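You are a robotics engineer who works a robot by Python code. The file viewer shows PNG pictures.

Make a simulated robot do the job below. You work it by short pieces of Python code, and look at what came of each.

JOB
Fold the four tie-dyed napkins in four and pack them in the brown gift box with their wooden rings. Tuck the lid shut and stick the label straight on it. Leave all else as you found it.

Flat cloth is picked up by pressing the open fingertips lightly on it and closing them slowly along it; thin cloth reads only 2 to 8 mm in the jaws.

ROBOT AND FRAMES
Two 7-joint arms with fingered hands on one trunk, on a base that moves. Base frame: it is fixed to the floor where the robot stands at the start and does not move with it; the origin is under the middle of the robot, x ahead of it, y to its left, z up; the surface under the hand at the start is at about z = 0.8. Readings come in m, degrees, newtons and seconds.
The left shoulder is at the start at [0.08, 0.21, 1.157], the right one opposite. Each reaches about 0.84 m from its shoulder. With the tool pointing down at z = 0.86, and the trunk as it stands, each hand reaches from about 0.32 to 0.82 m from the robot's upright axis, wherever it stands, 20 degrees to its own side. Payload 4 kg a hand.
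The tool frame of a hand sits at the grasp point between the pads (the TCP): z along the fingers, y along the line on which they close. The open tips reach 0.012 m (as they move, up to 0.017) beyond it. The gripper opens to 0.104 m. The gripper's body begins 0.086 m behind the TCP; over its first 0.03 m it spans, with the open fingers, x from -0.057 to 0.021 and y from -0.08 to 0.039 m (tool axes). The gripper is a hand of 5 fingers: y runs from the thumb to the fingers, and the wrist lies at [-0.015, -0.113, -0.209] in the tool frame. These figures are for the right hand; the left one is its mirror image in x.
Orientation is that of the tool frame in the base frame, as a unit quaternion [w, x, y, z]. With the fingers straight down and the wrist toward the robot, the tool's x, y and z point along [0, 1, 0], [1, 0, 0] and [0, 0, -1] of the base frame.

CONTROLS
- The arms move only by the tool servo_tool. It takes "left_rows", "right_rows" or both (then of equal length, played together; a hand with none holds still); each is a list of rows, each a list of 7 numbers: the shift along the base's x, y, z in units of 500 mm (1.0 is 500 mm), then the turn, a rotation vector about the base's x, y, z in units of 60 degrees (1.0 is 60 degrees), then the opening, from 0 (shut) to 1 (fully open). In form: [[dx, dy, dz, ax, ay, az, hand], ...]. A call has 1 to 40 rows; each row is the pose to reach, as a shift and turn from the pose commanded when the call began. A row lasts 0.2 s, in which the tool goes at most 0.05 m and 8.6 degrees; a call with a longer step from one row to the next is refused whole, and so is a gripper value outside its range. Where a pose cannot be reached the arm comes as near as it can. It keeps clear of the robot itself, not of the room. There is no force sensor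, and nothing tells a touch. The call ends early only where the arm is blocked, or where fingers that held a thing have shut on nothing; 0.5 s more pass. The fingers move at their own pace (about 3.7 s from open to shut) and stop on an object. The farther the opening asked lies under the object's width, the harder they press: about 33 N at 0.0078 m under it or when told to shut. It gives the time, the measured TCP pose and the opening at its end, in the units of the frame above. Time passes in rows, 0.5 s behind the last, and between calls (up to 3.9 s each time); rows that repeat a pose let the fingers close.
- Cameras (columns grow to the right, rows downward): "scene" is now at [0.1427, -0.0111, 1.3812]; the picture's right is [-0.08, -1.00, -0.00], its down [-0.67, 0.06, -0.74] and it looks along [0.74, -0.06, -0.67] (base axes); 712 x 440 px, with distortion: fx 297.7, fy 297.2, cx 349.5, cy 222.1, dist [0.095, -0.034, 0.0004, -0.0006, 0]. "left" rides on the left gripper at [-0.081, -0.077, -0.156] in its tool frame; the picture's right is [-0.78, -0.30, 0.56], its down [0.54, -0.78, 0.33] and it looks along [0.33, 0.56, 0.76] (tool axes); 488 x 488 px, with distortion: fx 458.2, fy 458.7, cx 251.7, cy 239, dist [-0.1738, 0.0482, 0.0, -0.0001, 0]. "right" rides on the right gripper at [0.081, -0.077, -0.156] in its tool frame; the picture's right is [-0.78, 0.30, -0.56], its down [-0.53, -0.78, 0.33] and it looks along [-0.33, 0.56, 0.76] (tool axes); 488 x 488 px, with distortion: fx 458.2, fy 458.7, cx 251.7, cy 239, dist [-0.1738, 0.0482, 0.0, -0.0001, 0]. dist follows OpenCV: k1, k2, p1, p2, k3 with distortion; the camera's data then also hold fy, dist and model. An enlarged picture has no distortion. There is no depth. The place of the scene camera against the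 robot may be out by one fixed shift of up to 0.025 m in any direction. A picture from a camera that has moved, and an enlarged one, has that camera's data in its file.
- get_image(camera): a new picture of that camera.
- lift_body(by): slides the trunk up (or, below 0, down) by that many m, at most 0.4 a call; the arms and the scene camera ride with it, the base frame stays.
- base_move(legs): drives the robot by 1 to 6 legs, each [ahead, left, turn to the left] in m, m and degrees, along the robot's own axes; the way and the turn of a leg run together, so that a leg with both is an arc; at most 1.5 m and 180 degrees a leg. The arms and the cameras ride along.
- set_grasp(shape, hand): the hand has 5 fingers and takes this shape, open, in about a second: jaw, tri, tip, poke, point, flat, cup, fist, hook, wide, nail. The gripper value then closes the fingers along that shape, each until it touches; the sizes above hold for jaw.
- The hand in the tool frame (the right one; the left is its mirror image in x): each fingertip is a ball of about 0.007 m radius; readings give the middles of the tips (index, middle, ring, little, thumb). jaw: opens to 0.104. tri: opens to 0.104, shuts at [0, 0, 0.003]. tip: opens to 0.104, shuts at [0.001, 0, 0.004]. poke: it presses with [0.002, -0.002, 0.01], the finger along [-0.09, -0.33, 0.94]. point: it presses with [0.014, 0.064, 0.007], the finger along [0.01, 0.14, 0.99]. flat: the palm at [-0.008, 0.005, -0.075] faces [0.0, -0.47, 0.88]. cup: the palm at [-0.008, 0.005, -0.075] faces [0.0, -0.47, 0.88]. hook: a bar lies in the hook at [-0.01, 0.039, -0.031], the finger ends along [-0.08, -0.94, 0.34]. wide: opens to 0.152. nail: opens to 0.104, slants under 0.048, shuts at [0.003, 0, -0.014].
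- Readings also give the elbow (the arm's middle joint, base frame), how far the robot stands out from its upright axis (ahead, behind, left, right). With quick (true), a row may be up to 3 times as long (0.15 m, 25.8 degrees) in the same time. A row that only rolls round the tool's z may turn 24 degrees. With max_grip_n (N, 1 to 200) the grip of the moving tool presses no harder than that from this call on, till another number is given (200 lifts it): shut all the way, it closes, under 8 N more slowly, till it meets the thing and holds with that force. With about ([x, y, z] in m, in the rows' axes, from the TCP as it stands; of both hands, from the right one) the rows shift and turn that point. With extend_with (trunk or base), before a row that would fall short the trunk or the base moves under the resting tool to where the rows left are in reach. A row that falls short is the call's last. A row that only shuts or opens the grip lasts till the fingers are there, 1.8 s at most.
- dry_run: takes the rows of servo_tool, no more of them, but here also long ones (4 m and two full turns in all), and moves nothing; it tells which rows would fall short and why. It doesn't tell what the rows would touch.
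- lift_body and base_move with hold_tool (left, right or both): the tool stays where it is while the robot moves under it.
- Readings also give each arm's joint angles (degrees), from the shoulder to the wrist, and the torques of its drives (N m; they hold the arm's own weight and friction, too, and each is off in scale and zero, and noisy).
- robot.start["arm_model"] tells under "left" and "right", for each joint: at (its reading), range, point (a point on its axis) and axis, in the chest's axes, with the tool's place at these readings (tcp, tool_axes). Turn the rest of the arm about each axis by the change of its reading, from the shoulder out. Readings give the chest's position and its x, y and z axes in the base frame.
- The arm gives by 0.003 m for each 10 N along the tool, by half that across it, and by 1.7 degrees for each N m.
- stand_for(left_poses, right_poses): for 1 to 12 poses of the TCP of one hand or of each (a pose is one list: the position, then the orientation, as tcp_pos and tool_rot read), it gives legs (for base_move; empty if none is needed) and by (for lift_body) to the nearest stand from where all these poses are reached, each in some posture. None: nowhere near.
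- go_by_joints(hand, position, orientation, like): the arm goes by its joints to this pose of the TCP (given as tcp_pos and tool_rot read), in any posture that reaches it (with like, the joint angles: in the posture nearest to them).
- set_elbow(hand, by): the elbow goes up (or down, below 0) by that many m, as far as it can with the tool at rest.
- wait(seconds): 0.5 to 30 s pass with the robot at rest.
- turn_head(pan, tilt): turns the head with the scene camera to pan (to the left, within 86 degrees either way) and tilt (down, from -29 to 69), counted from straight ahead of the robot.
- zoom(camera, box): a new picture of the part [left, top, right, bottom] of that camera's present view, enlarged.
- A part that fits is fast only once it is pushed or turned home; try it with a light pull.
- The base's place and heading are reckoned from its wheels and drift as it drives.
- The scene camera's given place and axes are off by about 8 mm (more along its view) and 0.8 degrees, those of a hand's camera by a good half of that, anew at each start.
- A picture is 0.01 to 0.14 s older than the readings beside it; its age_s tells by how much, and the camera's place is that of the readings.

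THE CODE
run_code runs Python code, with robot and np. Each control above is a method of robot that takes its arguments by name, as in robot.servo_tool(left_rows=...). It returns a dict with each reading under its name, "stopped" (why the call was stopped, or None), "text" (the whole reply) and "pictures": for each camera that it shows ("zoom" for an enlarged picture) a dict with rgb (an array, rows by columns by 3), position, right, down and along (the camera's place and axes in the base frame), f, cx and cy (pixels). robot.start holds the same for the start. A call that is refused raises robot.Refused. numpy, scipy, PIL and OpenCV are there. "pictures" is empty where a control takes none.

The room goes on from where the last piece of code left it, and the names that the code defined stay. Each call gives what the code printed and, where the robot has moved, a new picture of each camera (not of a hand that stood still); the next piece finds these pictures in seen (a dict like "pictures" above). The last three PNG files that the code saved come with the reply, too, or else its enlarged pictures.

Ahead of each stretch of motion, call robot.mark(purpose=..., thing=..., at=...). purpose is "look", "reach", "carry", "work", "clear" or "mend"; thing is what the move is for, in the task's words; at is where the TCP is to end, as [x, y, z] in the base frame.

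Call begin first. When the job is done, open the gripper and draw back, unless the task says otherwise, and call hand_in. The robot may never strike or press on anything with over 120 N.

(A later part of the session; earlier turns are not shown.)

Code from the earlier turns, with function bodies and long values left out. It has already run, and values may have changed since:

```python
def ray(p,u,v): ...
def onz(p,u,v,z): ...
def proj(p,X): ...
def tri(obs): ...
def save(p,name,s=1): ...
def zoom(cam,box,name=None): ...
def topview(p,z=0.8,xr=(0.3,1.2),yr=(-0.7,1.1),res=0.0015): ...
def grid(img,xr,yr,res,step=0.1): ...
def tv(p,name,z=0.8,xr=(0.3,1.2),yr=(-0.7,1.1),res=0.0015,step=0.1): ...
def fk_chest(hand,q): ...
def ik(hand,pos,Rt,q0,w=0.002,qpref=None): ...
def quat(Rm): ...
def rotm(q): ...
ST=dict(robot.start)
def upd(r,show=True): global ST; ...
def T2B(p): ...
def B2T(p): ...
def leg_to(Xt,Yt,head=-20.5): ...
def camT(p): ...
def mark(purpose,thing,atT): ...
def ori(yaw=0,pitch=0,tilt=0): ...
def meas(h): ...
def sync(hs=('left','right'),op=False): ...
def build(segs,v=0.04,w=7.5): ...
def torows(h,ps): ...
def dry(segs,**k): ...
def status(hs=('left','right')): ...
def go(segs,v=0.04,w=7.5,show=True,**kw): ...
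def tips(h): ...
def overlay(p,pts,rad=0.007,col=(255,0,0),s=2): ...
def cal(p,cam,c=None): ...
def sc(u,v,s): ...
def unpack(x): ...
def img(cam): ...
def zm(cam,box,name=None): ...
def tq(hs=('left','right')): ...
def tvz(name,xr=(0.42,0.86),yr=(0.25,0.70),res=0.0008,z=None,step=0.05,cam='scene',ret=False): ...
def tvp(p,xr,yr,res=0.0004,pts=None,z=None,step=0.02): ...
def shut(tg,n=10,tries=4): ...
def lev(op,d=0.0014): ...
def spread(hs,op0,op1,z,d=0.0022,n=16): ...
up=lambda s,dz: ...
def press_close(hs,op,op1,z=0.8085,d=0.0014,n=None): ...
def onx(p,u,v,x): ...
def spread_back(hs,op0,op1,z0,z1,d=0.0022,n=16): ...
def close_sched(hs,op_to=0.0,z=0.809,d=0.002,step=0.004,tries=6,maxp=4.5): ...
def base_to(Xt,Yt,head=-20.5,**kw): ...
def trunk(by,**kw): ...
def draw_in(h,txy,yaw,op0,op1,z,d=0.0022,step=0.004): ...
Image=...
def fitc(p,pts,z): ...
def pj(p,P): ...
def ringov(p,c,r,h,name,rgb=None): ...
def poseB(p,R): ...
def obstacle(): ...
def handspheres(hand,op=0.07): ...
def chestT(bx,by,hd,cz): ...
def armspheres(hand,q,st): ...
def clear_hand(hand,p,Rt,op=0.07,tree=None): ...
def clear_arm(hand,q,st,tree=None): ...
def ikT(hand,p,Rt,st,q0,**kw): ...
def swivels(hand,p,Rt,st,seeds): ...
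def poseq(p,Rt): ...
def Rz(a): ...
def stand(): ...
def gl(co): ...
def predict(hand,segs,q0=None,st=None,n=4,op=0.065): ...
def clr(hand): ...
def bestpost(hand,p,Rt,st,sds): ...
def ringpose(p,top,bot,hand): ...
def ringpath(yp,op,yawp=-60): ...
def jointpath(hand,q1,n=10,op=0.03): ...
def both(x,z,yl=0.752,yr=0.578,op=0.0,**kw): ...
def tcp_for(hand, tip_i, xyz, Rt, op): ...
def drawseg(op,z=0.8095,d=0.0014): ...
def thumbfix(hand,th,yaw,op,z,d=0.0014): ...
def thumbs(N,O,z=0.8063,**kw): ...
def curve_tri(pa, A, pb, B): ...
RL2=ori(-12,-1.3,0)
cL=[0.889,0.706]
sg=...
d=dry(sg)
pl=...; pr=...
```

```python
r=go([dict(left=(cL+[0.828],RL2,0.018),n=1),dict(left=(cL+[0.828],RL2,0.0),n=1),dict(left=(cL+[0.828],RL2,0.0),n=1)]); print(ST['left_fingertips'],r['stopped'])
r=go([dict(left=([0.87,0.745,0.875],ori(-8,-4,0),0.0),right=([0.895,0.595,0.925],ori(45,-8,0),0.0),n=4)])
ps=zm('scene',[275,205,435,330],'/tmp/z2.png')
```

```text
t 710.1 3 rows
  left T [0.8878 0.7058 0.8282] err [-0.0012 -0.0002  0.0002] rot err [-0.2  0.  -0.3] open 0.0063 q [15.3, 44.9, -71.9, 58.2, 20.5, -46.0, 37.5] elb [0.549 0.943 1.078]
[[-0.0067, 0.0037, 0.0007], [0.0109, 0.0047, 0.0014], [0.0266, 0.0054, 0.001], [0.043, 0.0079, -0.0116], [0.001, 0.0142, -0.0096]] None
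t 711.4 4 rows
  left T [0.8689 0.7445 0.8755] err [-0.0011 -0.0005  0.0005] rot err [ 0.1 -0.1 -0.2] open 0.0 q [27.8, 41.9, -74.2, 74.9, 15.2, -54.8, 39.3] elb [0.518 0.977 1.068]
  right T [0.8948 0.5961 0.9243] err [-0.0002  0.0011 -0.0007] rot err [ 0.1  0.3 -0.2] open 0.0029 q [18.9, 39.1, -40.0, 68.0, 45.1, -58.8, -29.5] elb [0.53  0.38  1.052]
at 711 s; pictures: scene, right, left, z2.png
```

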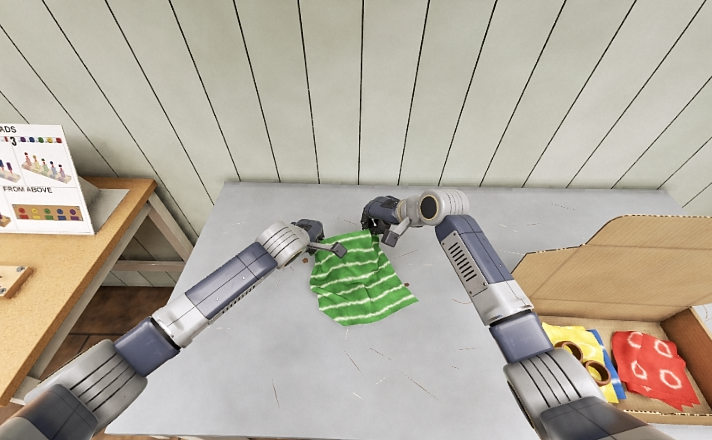

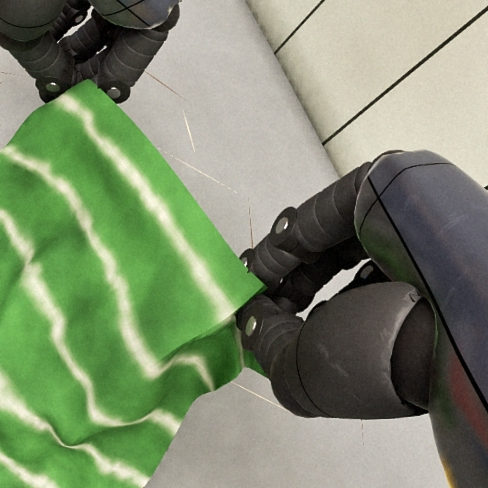

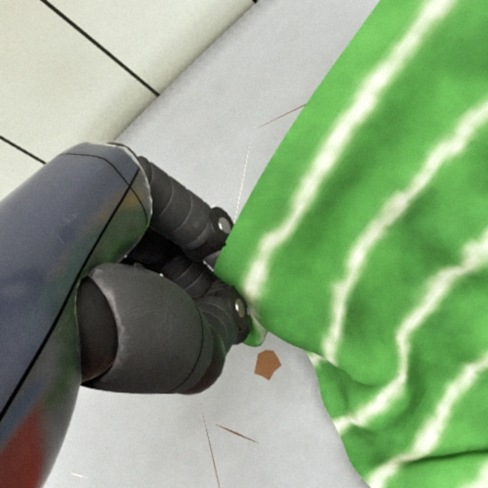

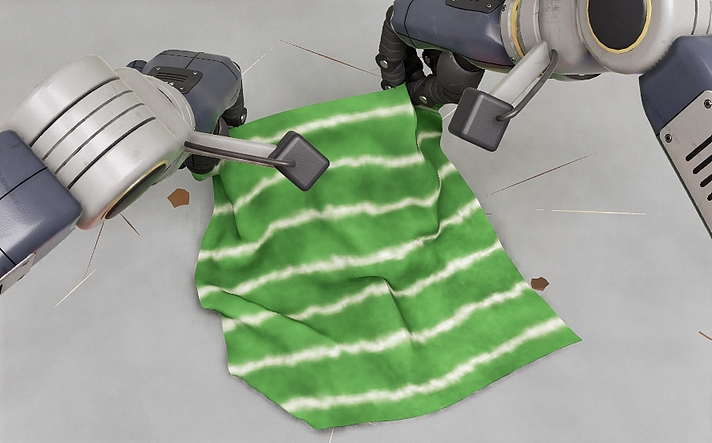

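```python
def both(x,z,pitch=0,yl=0.745,yr=0.59,op=0.0,yaw=26,dx=0.0,**kw): return dict(left=([x+dx,yl,z],ori(-yaw,pitch,0),op),right=([x-dx,yr,z],ori(yaw,pitch,0),op),**kw)
sg=[both(0.87,0.97,-10,v=0.03),both(0.82,1.09,-22,v=0.03),both(0.73,1.10,-22,v=0.03)]
predict('right',sg,n=2)
d=dry(sg)
if 'every row' in d['text']:
    r=go(sg); clr('right')
    ps=zm('scene',[255,170,455,340],'/tmp/z2.png')
```

```text
[0.87 0.59 0.97] hand 0.138 arm 0.097 err 0.0 [ 19.  31. -38.  87.  21. -64.  -2.]
[0.82 0.59 1.09] hand 0.171 arm 0.125 err 0.0 [ 22.  28. -37. 112.  20. -74.   2.]
[0.73 0.59 1.1 ] hand 0.188 arm 0.133 err 0.0 [ 24.  16. -39. 131.  14. -83.   2.]
13 rows: every row is in reach
left fingertips at the last pose, as now bent (base frame): [[0.941, 0.435, 1.099], [0.955, 0.449, 1.099], [0.964, 0.46, 1.1], [0.974, 0.473, 1.112], [0.952, 0.436, 1.112]]
right fingertips at the last pose, as now bent (base frame): [[0.903, 0.307, 1.099], [0.903, 0.288, 1.1], [0.897, 0.271, 1.101], [0.896, 0.255, 1.113], [0.897, 0.299, 1.105]]
t 715.0 13 rows
  left T [0.7281 0.7452 1.1008] err [-0.0019  0.0002  0.0008] rot err [ 0.2 -0.2 -0.1] open 0.0 q [56.9, 44.4, -80.0, 129.8, 27.8, -70.5, 26.6] elb [0.448 1.052 1.078]
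  right T [0.7293 0.5914 1.101 ] err [-0.0007  0.0014  0.001 ] rot err [ 0.1  0.  -0.1] open 0.0027 q [23.5, 17.2, -39.9, 130.4, 13.8, -83.4, 3.2] elb [0.428 0.406 1.004]
right clear hand [0.206 0.286] arm [0.147 0.141]
at 715 s; pictures: scene, right, left, z2.png
```

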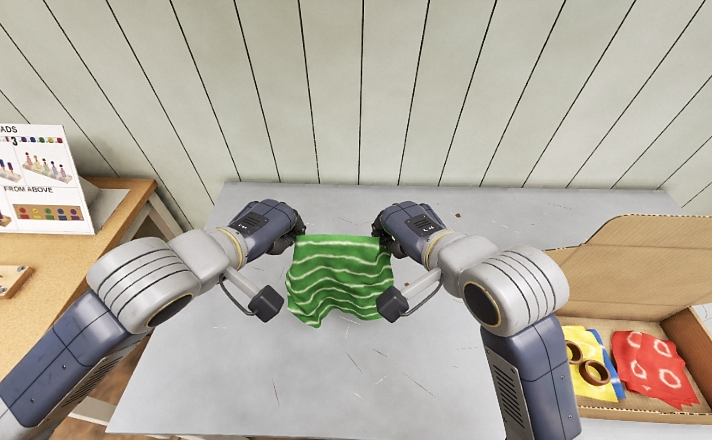

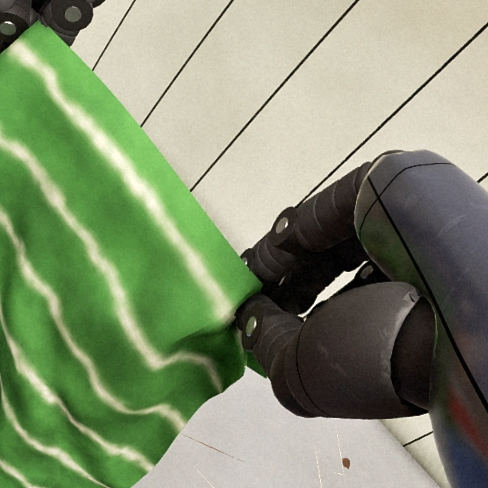

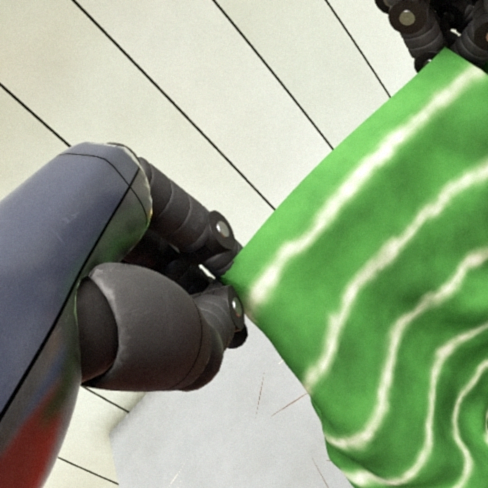

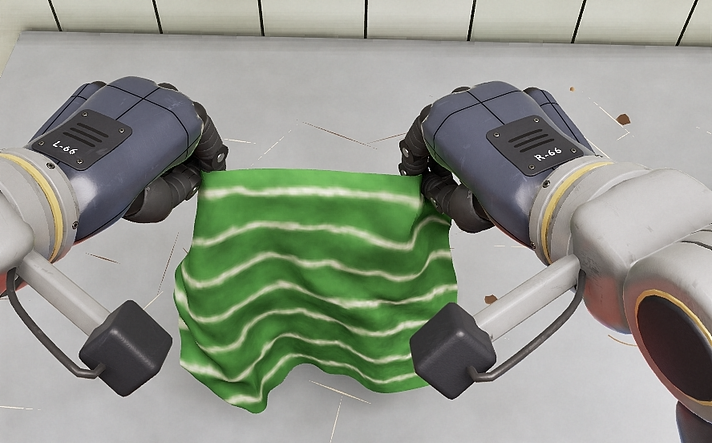

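```python
ps=zm('scene',[270,220,360,335],'/tmp/z.png')
zm('left',[200,250,440,488],'/tmp/z2.png')
zm('right',[0,0,250,250],'/tmp/z3.png')
```

```text
at 718 s; pictures: z.png, z2.png, z3.png
```

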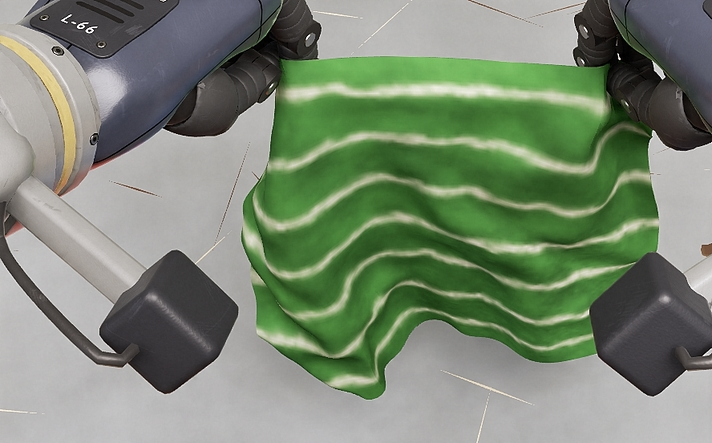

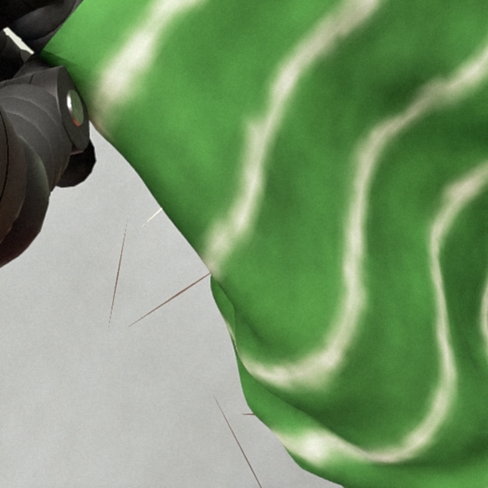

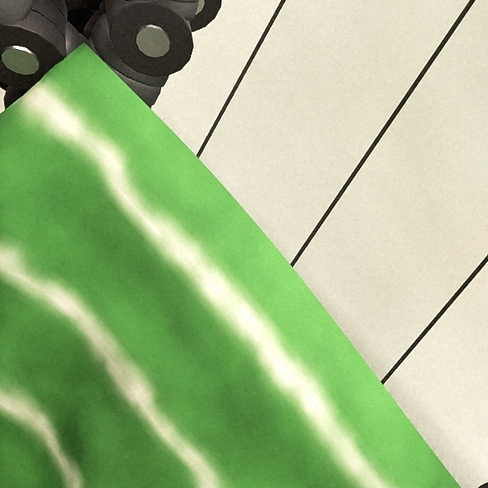

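```python
sg=[both(0.93,1.09,-25,v=0.035),both(0.935,1.05,-25,n=2),both(0.87,0.99,-20,v=0.025),both(0.78,0.905,-10,v=0.025),both(0.70,0.838,-3,v=0.025),both(0.655,0.822,-1,v=0.02)]
predict('right',sg,n=2)
d=dry(sg)
if 'every row' in d['text']:
    r=go(sg); clr('right')
    tvz('/tmp/t.png',xr=(0.62,0.96),yr=(0.48,0.86),res=0.0006,step=0.02)
```

```text
[0.93 0.59 1.09] hand 0.183 arm 0.109 err 0.0 [ 17.  41. -33.  88.  27. -60.  -2.]
[0.935 0.59  1.05 ] hand 0.159 arm 0.105 err 0.0 [ 18.  37. -34.  84.  27. -53.  -5.]
[0.87 0.59 0.99] hand 0.144 arm 0.116 err 0.0 [ 21.  24. -36.  93.  21. -56.  -6.]
[0.78  0.59  0.905] hand 0.149 arm 0.146 err 0.0 [ 23.   7. -38.  99.  12. -58. -10.]
[0.7   0.59  0.838] hand 0.177 arm 0.18 err 0.0 [ 23.  -9. -35. 101.   5. -55. -16.]
[0.655 0.59  0.822] hand 0.203 arm 0.209 err 0.0 [ 22. -19. -32. 105.   3. -52. -20.]
25 rows: every row is in reach
left fingertips at the last pose, as now bent (base frame): [[0.871, 0.462, 0.819], [0.884, 0.476, 0.82], [0.893, 0.487, 0.821], [0.905, 0.496, 0.834], [0.886, 0.46, 0.829]]
right fingertips at the last pose, as now bent (base frame): [[0.832, 0.333, 0.817], [0.832, 0.314, 0.819], [0.827, 0.297, 0.822], [0.83, 0.281, 0.834], [0.828, 0.326, 0.825]]
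t 723.5 25 rows
  left T [0.6539 0.7451 0.8221] err [-0.0011  0.0001  0.0001] rot err [ 0.1 -0.1 -0.3] open 0.0 q [87.2, 29.6, -131.2, 104.4, 6.8, -48.7, 24.5] elb [0.345 1.025 1.041]
  right T [0.6556 0.5912 0.8224] err [0.0006 0.0012 0.0004] rot err [-0.2  0.  -0.4] open 0.0027 q [27.3, -19.0, -36.3, 104.3, 1.6, -52.7, -21.1] elb [0.258 0.484 1.017]
right clear hand [0.214 0.01 ] arm [0.223 0.135]
at 724 s; pictures: scene, right, left, t.png
```

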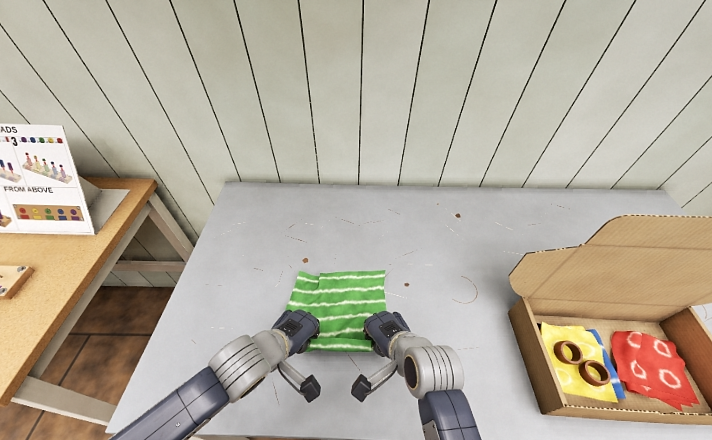

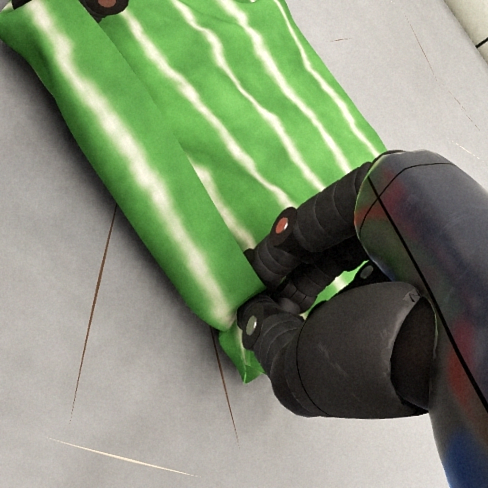

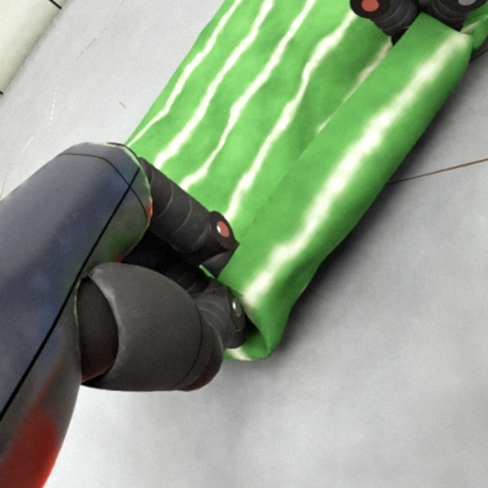

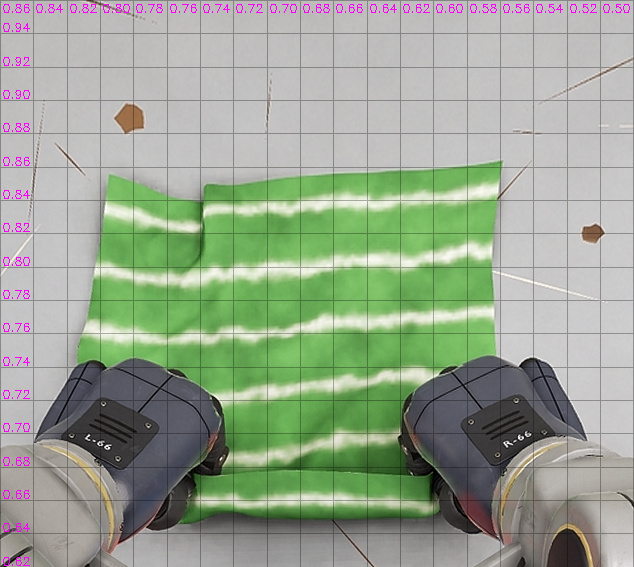

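```python
mark('work','green napkin',[0.84,0.68,0.817])
sg=[both(0.665,0.862,-1,n=2),both(0.72,0.885,-1,yl=0.75,yr=0.595,n=3),both(0.78,0.868,-1,yl=0.756,yr=0.601,n=3),both(0.815,0.845,-1,yl=0.76,yr=0.605,n=2)]
r=go(sg)
tvz('/tmp/t.png',xr=(0.66,0.96),yr=(0.50,0.88),res=0.0006,step=0.02)
```

```text
t 726.6 10 rows
  left T [0.8141 0.7599 0.8447] err [-0.0009 -0.0001 -0.0003] rot err [ 0.1 -0.1 -0.3] open 0.0 q [41.9, 35.3, -79.7, 80.0, 29.2, -49.9, 8.3] elb [0.466 0.996 1.048]
  right T [0.8153 0.6056 0.8441] err [ 0.0003  0.0006 -0.0009] rot err [-0.   0.1 -0.4] open 0.0027 q [18.2, 20.7, -44.1, 79.4, 13.7, -56.4, 0.9] elb [0.449 0.405 1.01 ]
at 727 s; pictures: scene, right, left, t.png
```

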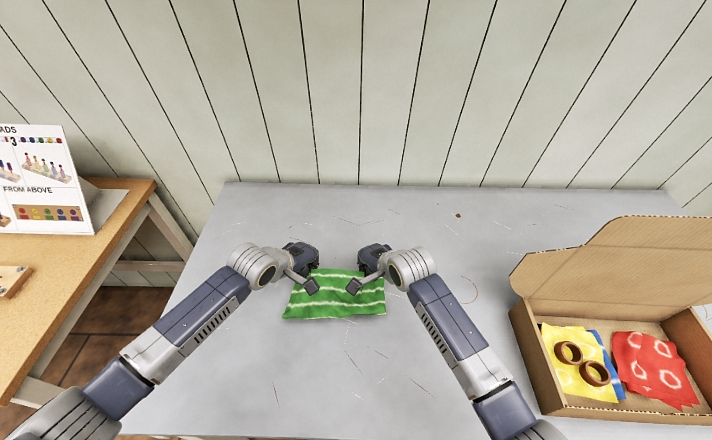

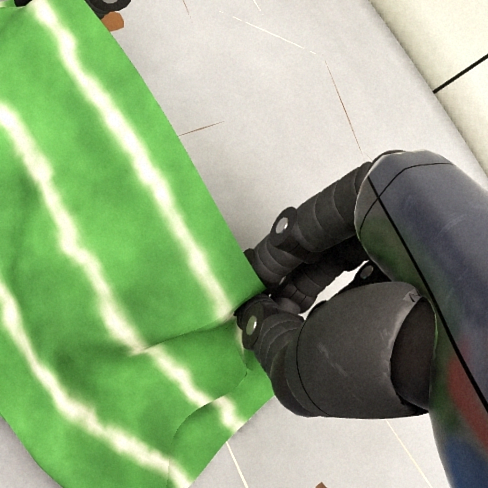

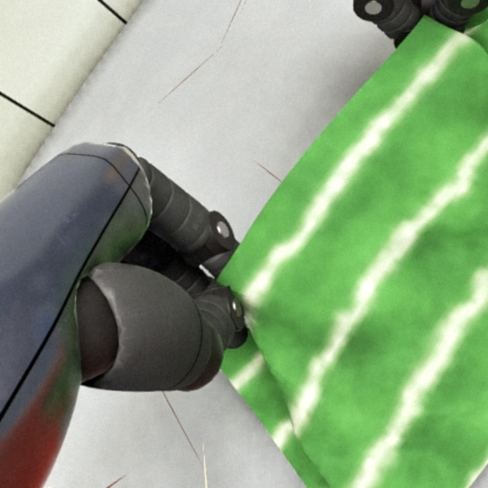

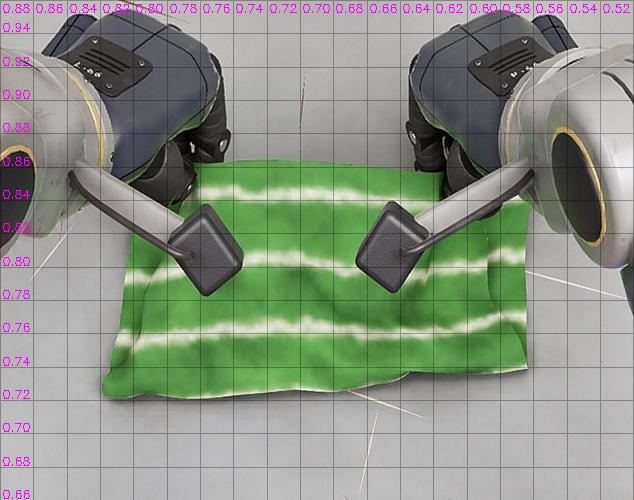

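```python
def LR(l=None,r_=None,yl=-38,yr=38,**kw):
    s=dict(kw)
    if l is not None: s['left']=(list(l),ori(yl,-1,0),0.0)
    if r_ is not None: s['right']=(list(r_),ori(yr,-1,0),0.0)
    return s
sg=[LR((0.79,0.762,0.878),(0.80,0.607,0.865),n=3),LR((0.80,0.757,0.857),n=2),LR((0.815,0.735,0.835),n=2),LR((0.828,0.712,0.821),n=2),LR((0.836,0.752,0.82),n=4)]
d=dry(sg)
if 'every row' in d['text']:
    r=go(sg)
    tvz('/tmp/t.png',xr=(0.66,0.96),yr=(0.50,0.88),res=0.0006,step=0.02)
```

```text
13 rows: every row is in reach
left fingertips at the last pose, as now bent (base frame): [[1.042, 0.406, 0.817], [1.057, 0.417, 0.818], [1.068, 0.426, 0.819], [1.082, 0.432, 0.832], [1.056, 0.401, 0.827]]
right fingertips at the last pose, as now bent (base frame): [[0.972, 0.3, 0.86], [0.975, 0.281, 0.861], [0.974, 0.264, 0.865], [0.981, 0.25, 0.877], [0.97, 0.292, 0.869]]
t 729.5 13 rows
  left T [0.8351 0.752  0.8196] err [-0.0009 -0.     -0.0004] rot err [ 0.1 -0.2 -0. ] open 0.0 q [35.7, 41.0, -79.3, 67.6, 47.5, -42.1, -11.1] elb [0.498 0.998 1.066]
  right T [0.8006 0.6079 0.8644] err [ 0.0006  0.0009 -0.0006] rot err [ 0.   0.  -0.3] open 0.0027 q [23.8, 21.9, -47.5, 83.2, 25.1, -61.0, -14.3] elb [0.451 0.394 1.011]
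at 730 s; pictures: scene, right, left, t.png
```

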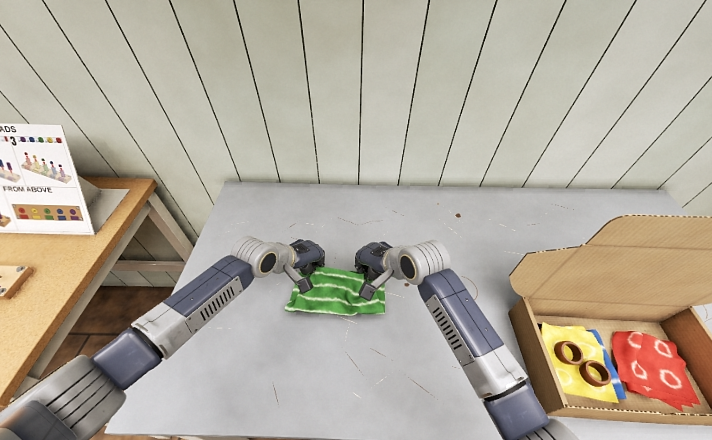

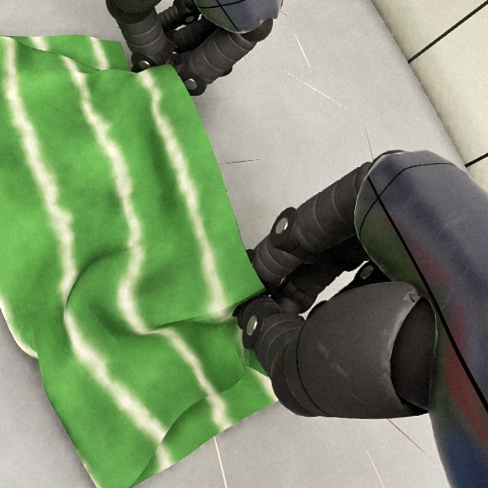

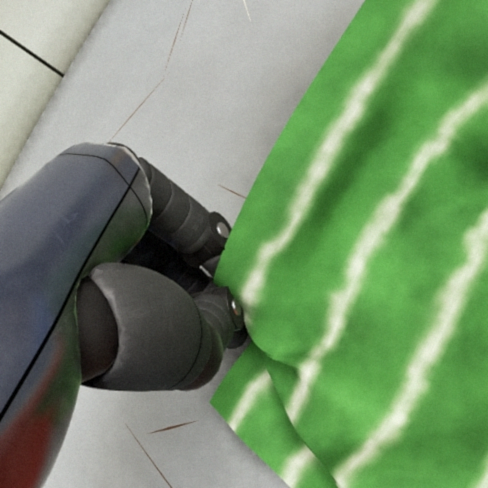

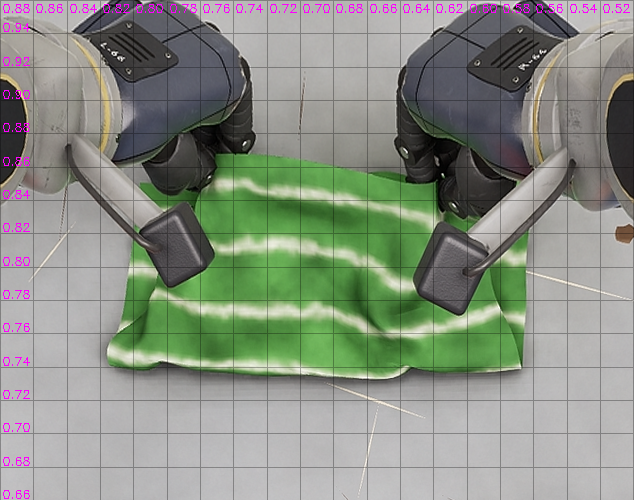

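```python
mark('mend','green napkin',[0.63,0.68,0.83])
sg=[both(0.80,0.865,-1,yl=0.758,yr=0.605,n=3),both(0.73,0.888,-1,yl=0.758,yr=0.605,n=3),both(0.665,0.865,-1,yl=0.758,yr=0.605,n=3),both(0.635,0.835,-1,yl=0.758,yr=0.605,n=2),
    dict(left=([0.622,0.758,0.822],ori(-26,-1,0),0.0),right=([0.628,0.605,0.835],ori(26,-1,0),0.0),n=2)]
rel_=[dict(left=([0.622,0.758,0.822],ori(-26,-1,0),0.035),n=1),dict(left=([0.612,0.765,0.85],ori(-26,-1,0),0.05),n=2)]
d=dry(sg+rel_)
if 'every row' in d['text']:
    r=go(sg); r=go(rel_)
    tvz('/tmp/t.png',xr=(0.58,0.90),yr=(0.50,0.88),res=0.0006,step=0.02)
```

```text
16 rows: every row is in reach
left fingertips at the last pose, as now bent (base frame): [[0.837, 0.497, 0.848], [0.851, 0.51, 0.848], [0.86, 0.521, 0.849], [0.872, 0.53, 0.862], [0.852, 0.494, 0.857]]
right fingertips at the last pose, as now bent (base frame): [[0.812, 0.356, 0.83], [0.812, 0.337, 0.831], [0.807, 0.321, 0.835], [0.81, 0.305, 0.847], [0.808, 0.349, 0.839]]
t 732.9 13 rows
  left T [0.6208 0.7579 0.8215] err [-0.0012 -0.0001 -0.0005] rot err [-0.  -0.1  0. ] open 0.0 q [88.4, 38.0, -139.9, 108.8, 1.8, -46.0, 36.6] elb [0.343 1.061 1.068]
  right T [0.6281 0.6064 0.8344] err [ 0.0001  0.0014 -0.0006] rot err [0.1 0.3 0. ] open 0.0027 q [25.2, -24.3, -36.8, 108.8, -2.2, -52.8, -19.5] elb [0.233 0.49  1.029]
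t 734.6 3 rows
  left T [0.6109 0.7652 0.8502] err [-0.0011  0.0002  0.0002] rot err [-0.1 -0.   0.1] open 0.0477 q [88.0, 42.4, -139.8, 115.5, 3.1, -49.3, 38.8] elb [0.345 1.079 1.084]
at 735 s; pictures: scene, right, left, t.png
```

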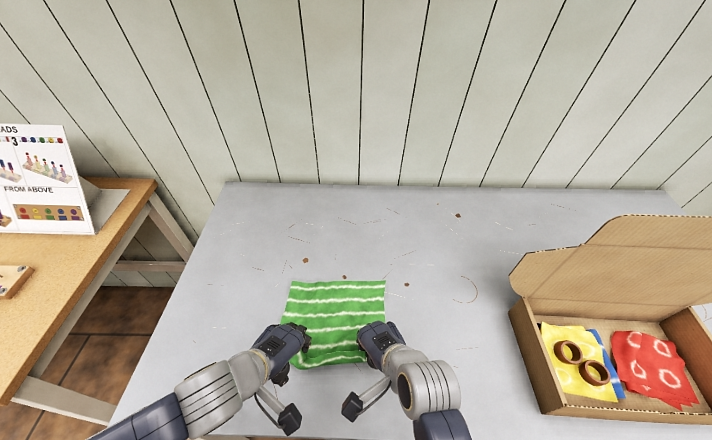

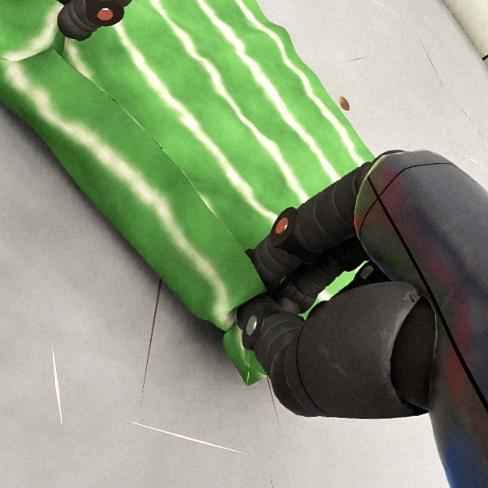

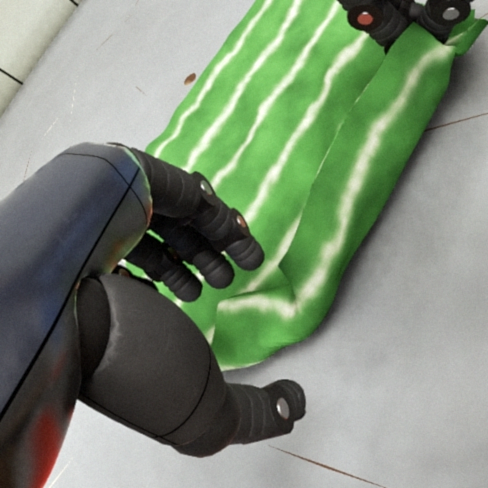

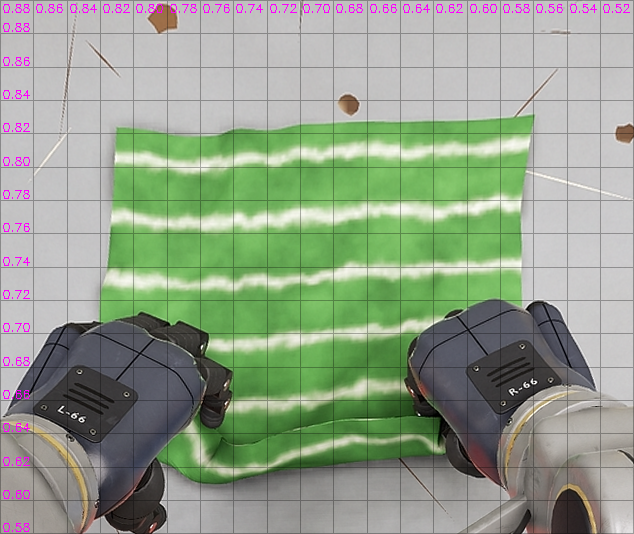

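```python
r=go([dict(left=([0.62,0.83,0.87],ori(-26,-1,0),0.05),n=2)])
pl=img('left'); T=tips('left').copy(); print(T[[0,1,4]])
Image.fromarray(tvp(pl,(0.58,0.72),(0.70,0.86),res=0.0003,z=0.808,pts=T)).save('/tmp/t_left.png')
pl=zm('left',[200,180,420,400],'/tmp/z.png')
ps=zm('scene',[265,325,345,385],'/tmp/z2.png')
```

```text
t 736.3 2 rows
  left T [0.619  0.8299 0.8697] err [-0.001  -0.0001 -0.0003] rot err [-0.1 -0.   0.1] open 0.0477 q [89.8, 56.8, -135.7, 118.1, 15.5, -40.6, 35.6] elb [0.336 1.124 1.143]
[[0.645  0.8104 0.8665]
 [0.6523 0.8259 0.8669]
 [0.5895 0.8442 0.8662]]
at 737 s; pictures: scene, left, t_left.png, z.png, z2.png
```

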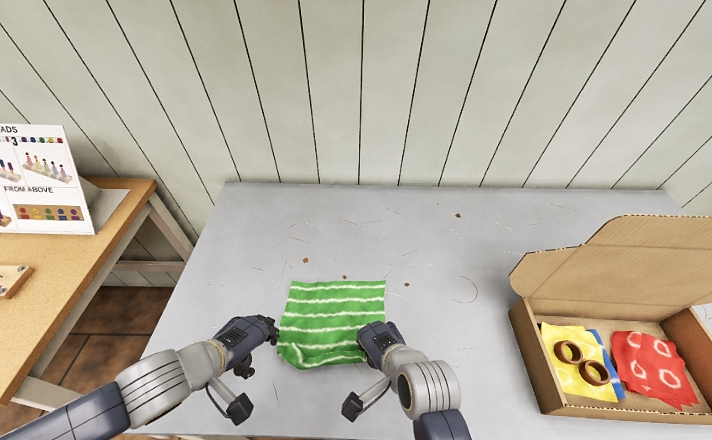

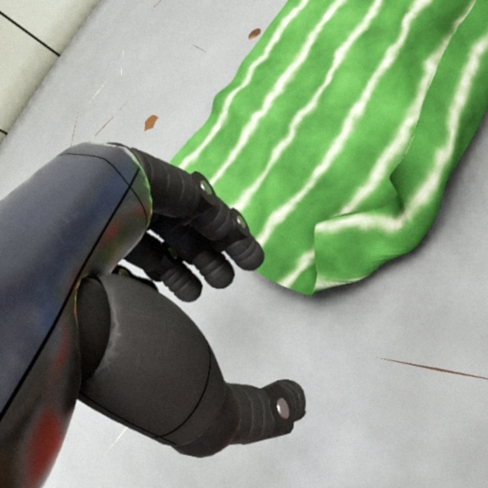

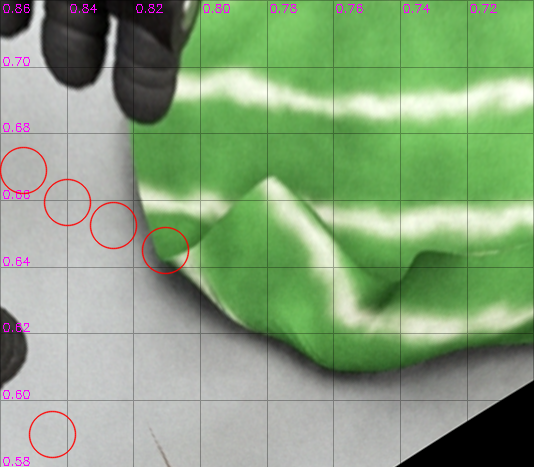

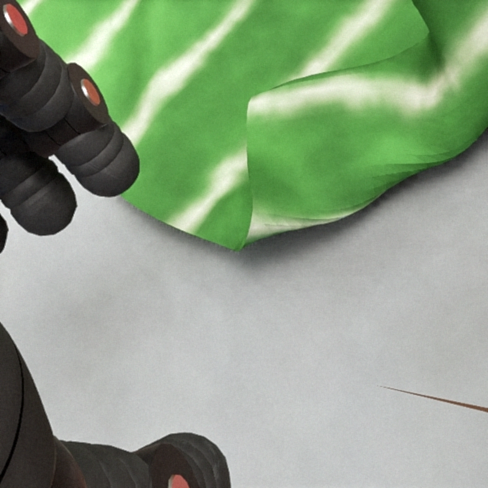

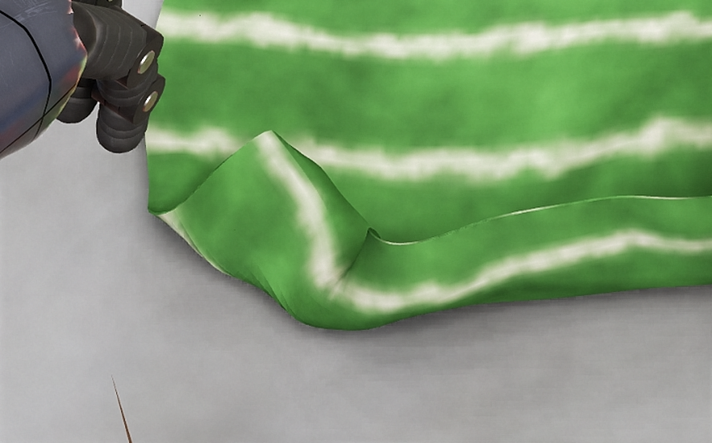

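```python
for a,b in [((272,131),(248,97)),((372,232),(428,35)),((150,210),(240,250)),((330,290),(432,100)),((312,210),(350,88))]:
    print(a,tri([(ps,)+a,(pl,)+b]))
pr=zm('right',[0,0,140,140],'/tmp/z3.png')
```

```text
(272, 131) (array([0.6619, 0.7787, 0.8154]), [0.0004, 0.0004])
(372, 232) (array([0.6324, 0.7441, 0.8144]), [0.0016, 0.0016])
(150, 210) (array([0.6387, 0.8117, 0.8129]), [0.0001, 0.0001])
(330, 290) (array([0.6181, 0.7559, 0.8159]), [0.0013, 0.0013])
(312, 210) (array([0.6395, 0.7635, 0.8146]), [0.0001, 0.0001])
at 737 s; pictures: z3.png
```

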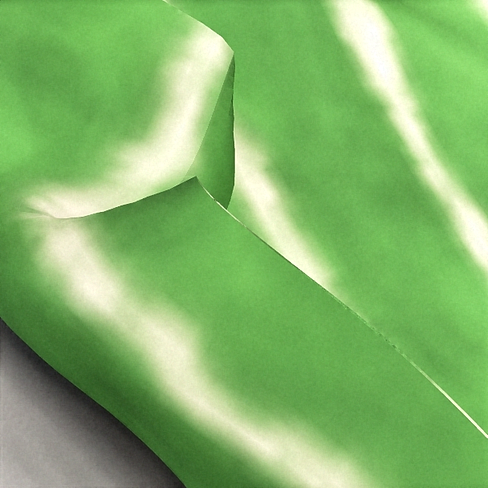

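```python
RL3=ori(-63,-1.5,0); cL=[0.6445,0.771]
mark('reach','green napkin',cL+[0.8155])
sg=[dict(left=([0.64,0.78,0.845],RL3,0.036)),dict(left=(cL+[0.8153],RL3,0.036),n=3)]
d=dry(sg)
if 'every row' in d['text']:
    r=go(sg); print(tips('left')[[0,1,4]])
    r=go([dict(left=(cL+[0.8153],RL3,op),n=1) for op in (0.03,0.024,0.018,0.012,0.006,0.0,0.0)]); print(ST['left_fingertips'],r['stopped'])
    r=go([dict(left=([0.636,0.778,0.85],ori(-40,-1.5,0),0.0),n=3)])
    ps=zm('scene',[265,315,385,385],'/tmp/z2.png')
```

```text
8 rows: every row is in reach
left fingertips at the last pose, as now bent (base frame): [[0.87, 0.464, 0.812], [0.887, 0.466, 0.812], [0.903, 0.468, 0.816], [0.919, 0.467, 0.828], [0.869, 0.53, 0.811]]
t 739.2 8 rows
  left T [0.6439 0.7709 0.8158] err [-0.0006 -0.0001  0.0005] rot err [ 0.  -0.3 -0.2] open 0.0374 q [50.0, 72.1, -139.0, 97.0, 42.0, -9.4, 18.2] elb [0.526 1.1   1.217]
[[0.6502 0.7456 0.8129]
 [0.6646 0.7532 0.814 ]
 [0.6325 0.7931 0.8128]]
t 741.5 7 rows
  left T [0.6437 0.7709 0.8164] err [-0.0008 -0.0001  0.0011] rot err [ 0.  -0.3 -0.2] open 0.0072 q [50.0, 72.1, -139.0, 97.1, 42.0, -9.4, 18.2] elb [0.526 1.1   1.218]
[[-0.0026, 0.0146, 0.0039], [0.0113, 0.0085, 0.0024], [0.0272, 0.0066, 0.0005], [0.0413, 0.0085, -0.0126], [-0.0007, 0.0035, -0.0027]] None
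t 742.9 4 rows
  left T [0.6348 0.7781 0.8503] err [-0.0012  0.0001  0.0003] rot err [-0.2  0.  -0.1] open 0.0027 q [74.2, 55.4, -131.3, 110.3, 23.0, -35.6, 27.6] elb [0.404 1.115 1.136]
at 743 s; pictures: scene, left, z2.png
```

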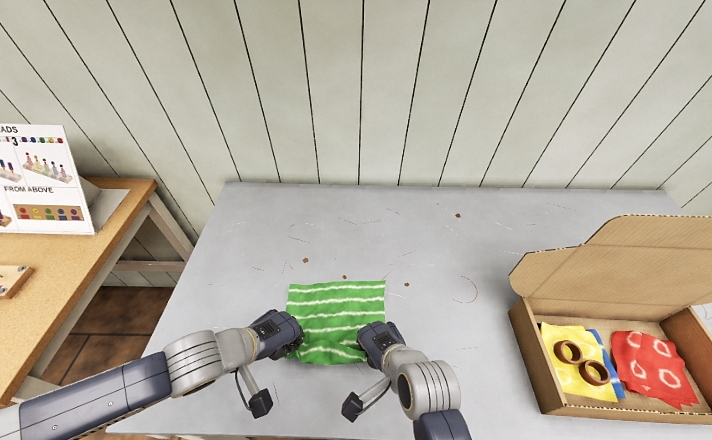

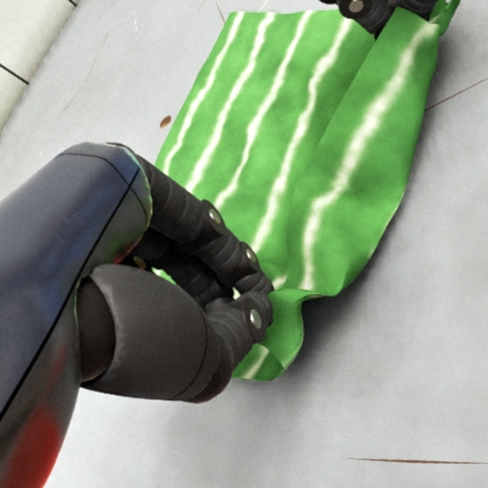

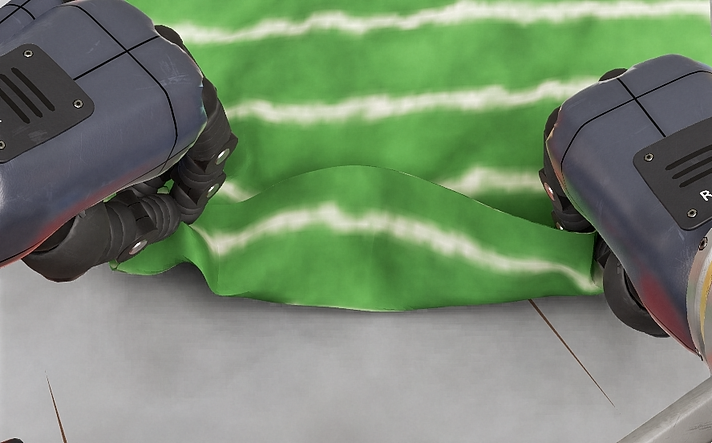

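```python
status()
p=img('scene'); Image.fromarray(p['rgb']).save('a.png')
Image.fromarray(tvp(p,(0.5,0.95),(0.45,0.95),0.0007)).save('b.png')
z=zm('scene',[200,130,480,330],'c.png')
import inspect
```

```text
left T [0.6348 0.7781 0.8503] err [-0.0012  0.0001  0.0003] rot err [-0.2  0.  -0.1] open 0.0027 q [74.2, 55.4, -131.3, 110.3, 23.0, -35.6, 27.6] elb [0.404 1.115 1.136]
  right T [0.628  0.6064 0.8345] err [-0.      0.0014 -0.0005] rot err [0.1 0.3 0. ] open 0.0027 q [25.2, -24.3, -36.7, 108.8, -2.2, -52.8, -19.5] elb [0.233 0.49  1.028]
at 743 s; pictures: a.png, b.png, c.png
```

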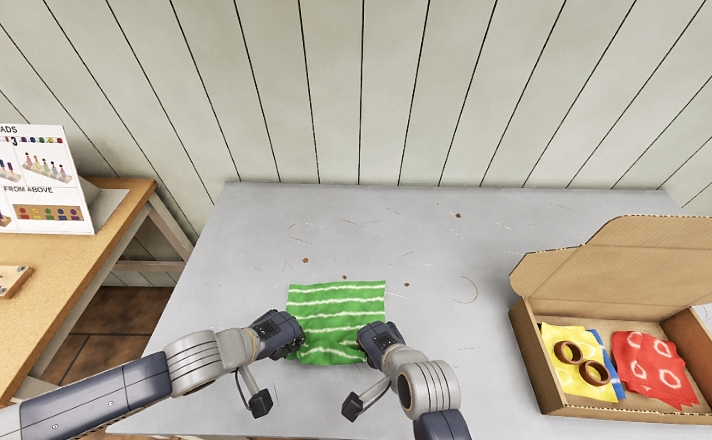

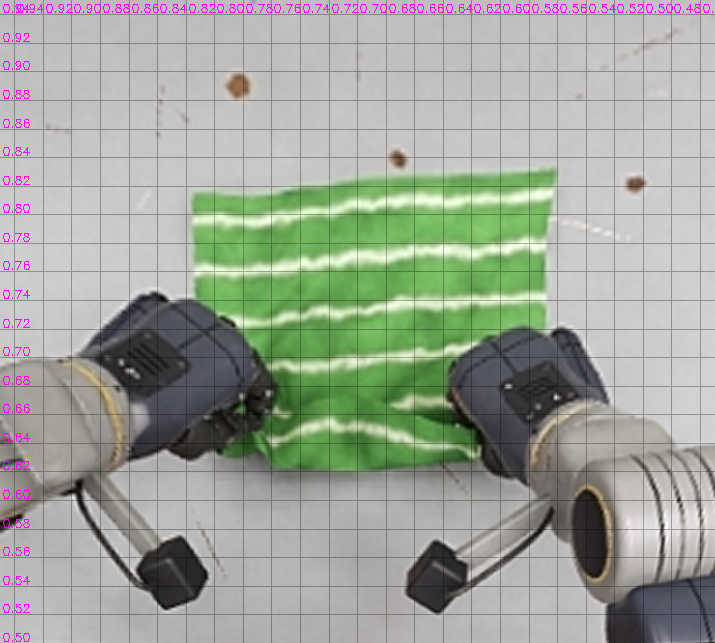

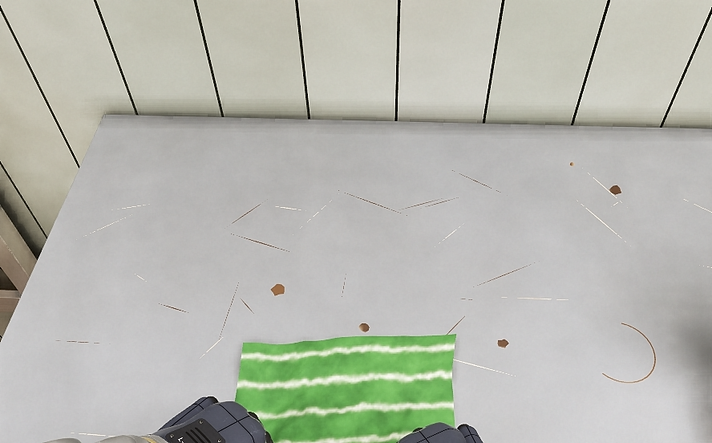

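```python
pl=img('left'); pr=img('right')
Image.fromarray(np.hstack([pl['rgb'],pr['rgb']])).resize((1464,732)).save('a.png')
z=zm('scene',[250,260,430,400],'b.png')
```

```text
at 743 s; pictures: a.png, b.png
```

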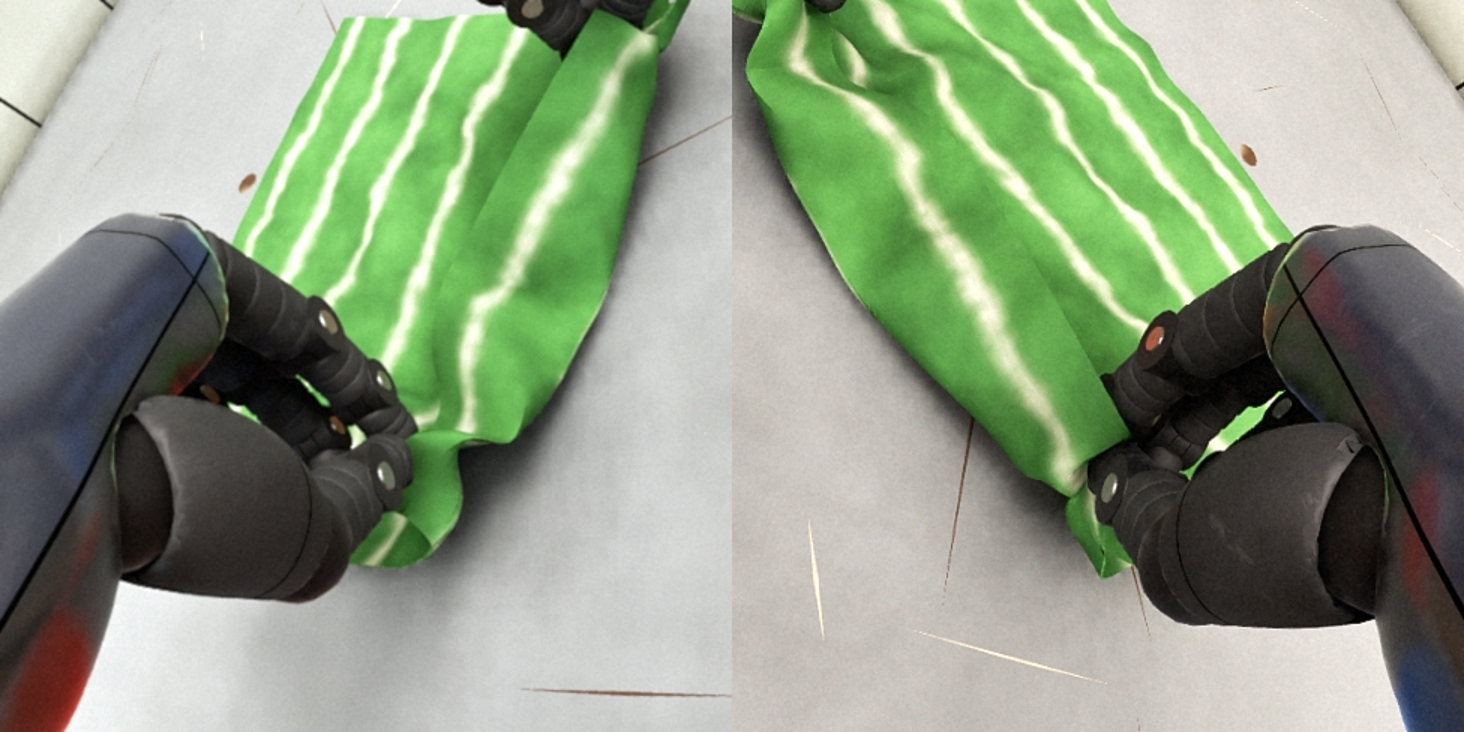

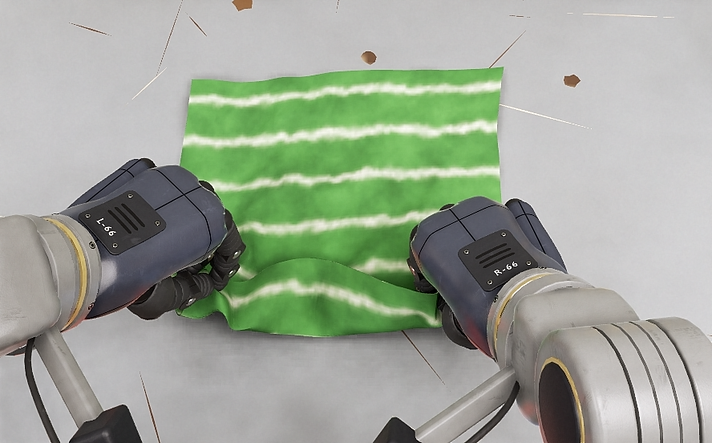

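```python
mark('work','green napkin: first fold',[0.80,0.607,0.825])
def LR2(l,r_,yl=-26,yr=26,pl=-1,pr=-1,**kw):
    return dict(left=(list(l),ori(yl,pl,0),0.0),right=(list(r_),ori(yr,pr,0),0.0),**kw)
segs=[LR2((0.655,0.782,0.872),(0.657,0.606,0.866),-36,26),
      LR2((0.690,0.786,0.892),(0.700,0.607,0.890),-30,26),
      LR2((0.735,0.789,0.885),(0.747,0.607,0.885),-26,26)]
d=dry(segs,v=0.02)
if 'every row' in d['text']: r=go(segs,v=0.02)
pl=img('left'); pr=img('right')
Image.fromarray(np.hstack([pl['rgb'],pr['rgb']])).resize((1464,732)).save('a.png')
z=zm('scene',[250,230,430,380],'b.png')
```

```text
9 rows: every row is in reach
left fingertips at the last pose, as now bent (base frame): [[0.968, 0.468, 0.88], [0.974, 0.487, 0.884], [0.986, 0.498, 0.885], [0.999, 0.507, 0.897], [0.964, 0.476, 0.887]]
right fingertips at the last pose, as now bent (base frame): [[0.924, 0.317, 0.88], [0.924, 0.298, 0.881], [0.919, 0.281, 0.885], [0.923, 0.265, 0.897], [0.921, 0.309, 0.889]]
t 745.6 9 rows
  left T [0.7341 0.7886 0.8854] err [-0.0009 -0.0004  0.0004] rot err [-0.  -0.3 -0.1] open 0.0023 q [61.3, 53.5, -110.3, 102.7, 29.8, -47.8, 32.6] elb [0.451 1.091 1.123]
  right T [0.7473 0.6079 0.8842] err [ 0.0003  0.0009 -0.0008] rot err [0.2 0.3 0. ] open 0.0027 q [24.7, 9.4, -47.3, 98.4, 7.7, -66.8, -0.6] elb [0.392 0.418 0.997]
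at 746 s; pictures: scene, right, left, a.png, b.png
```

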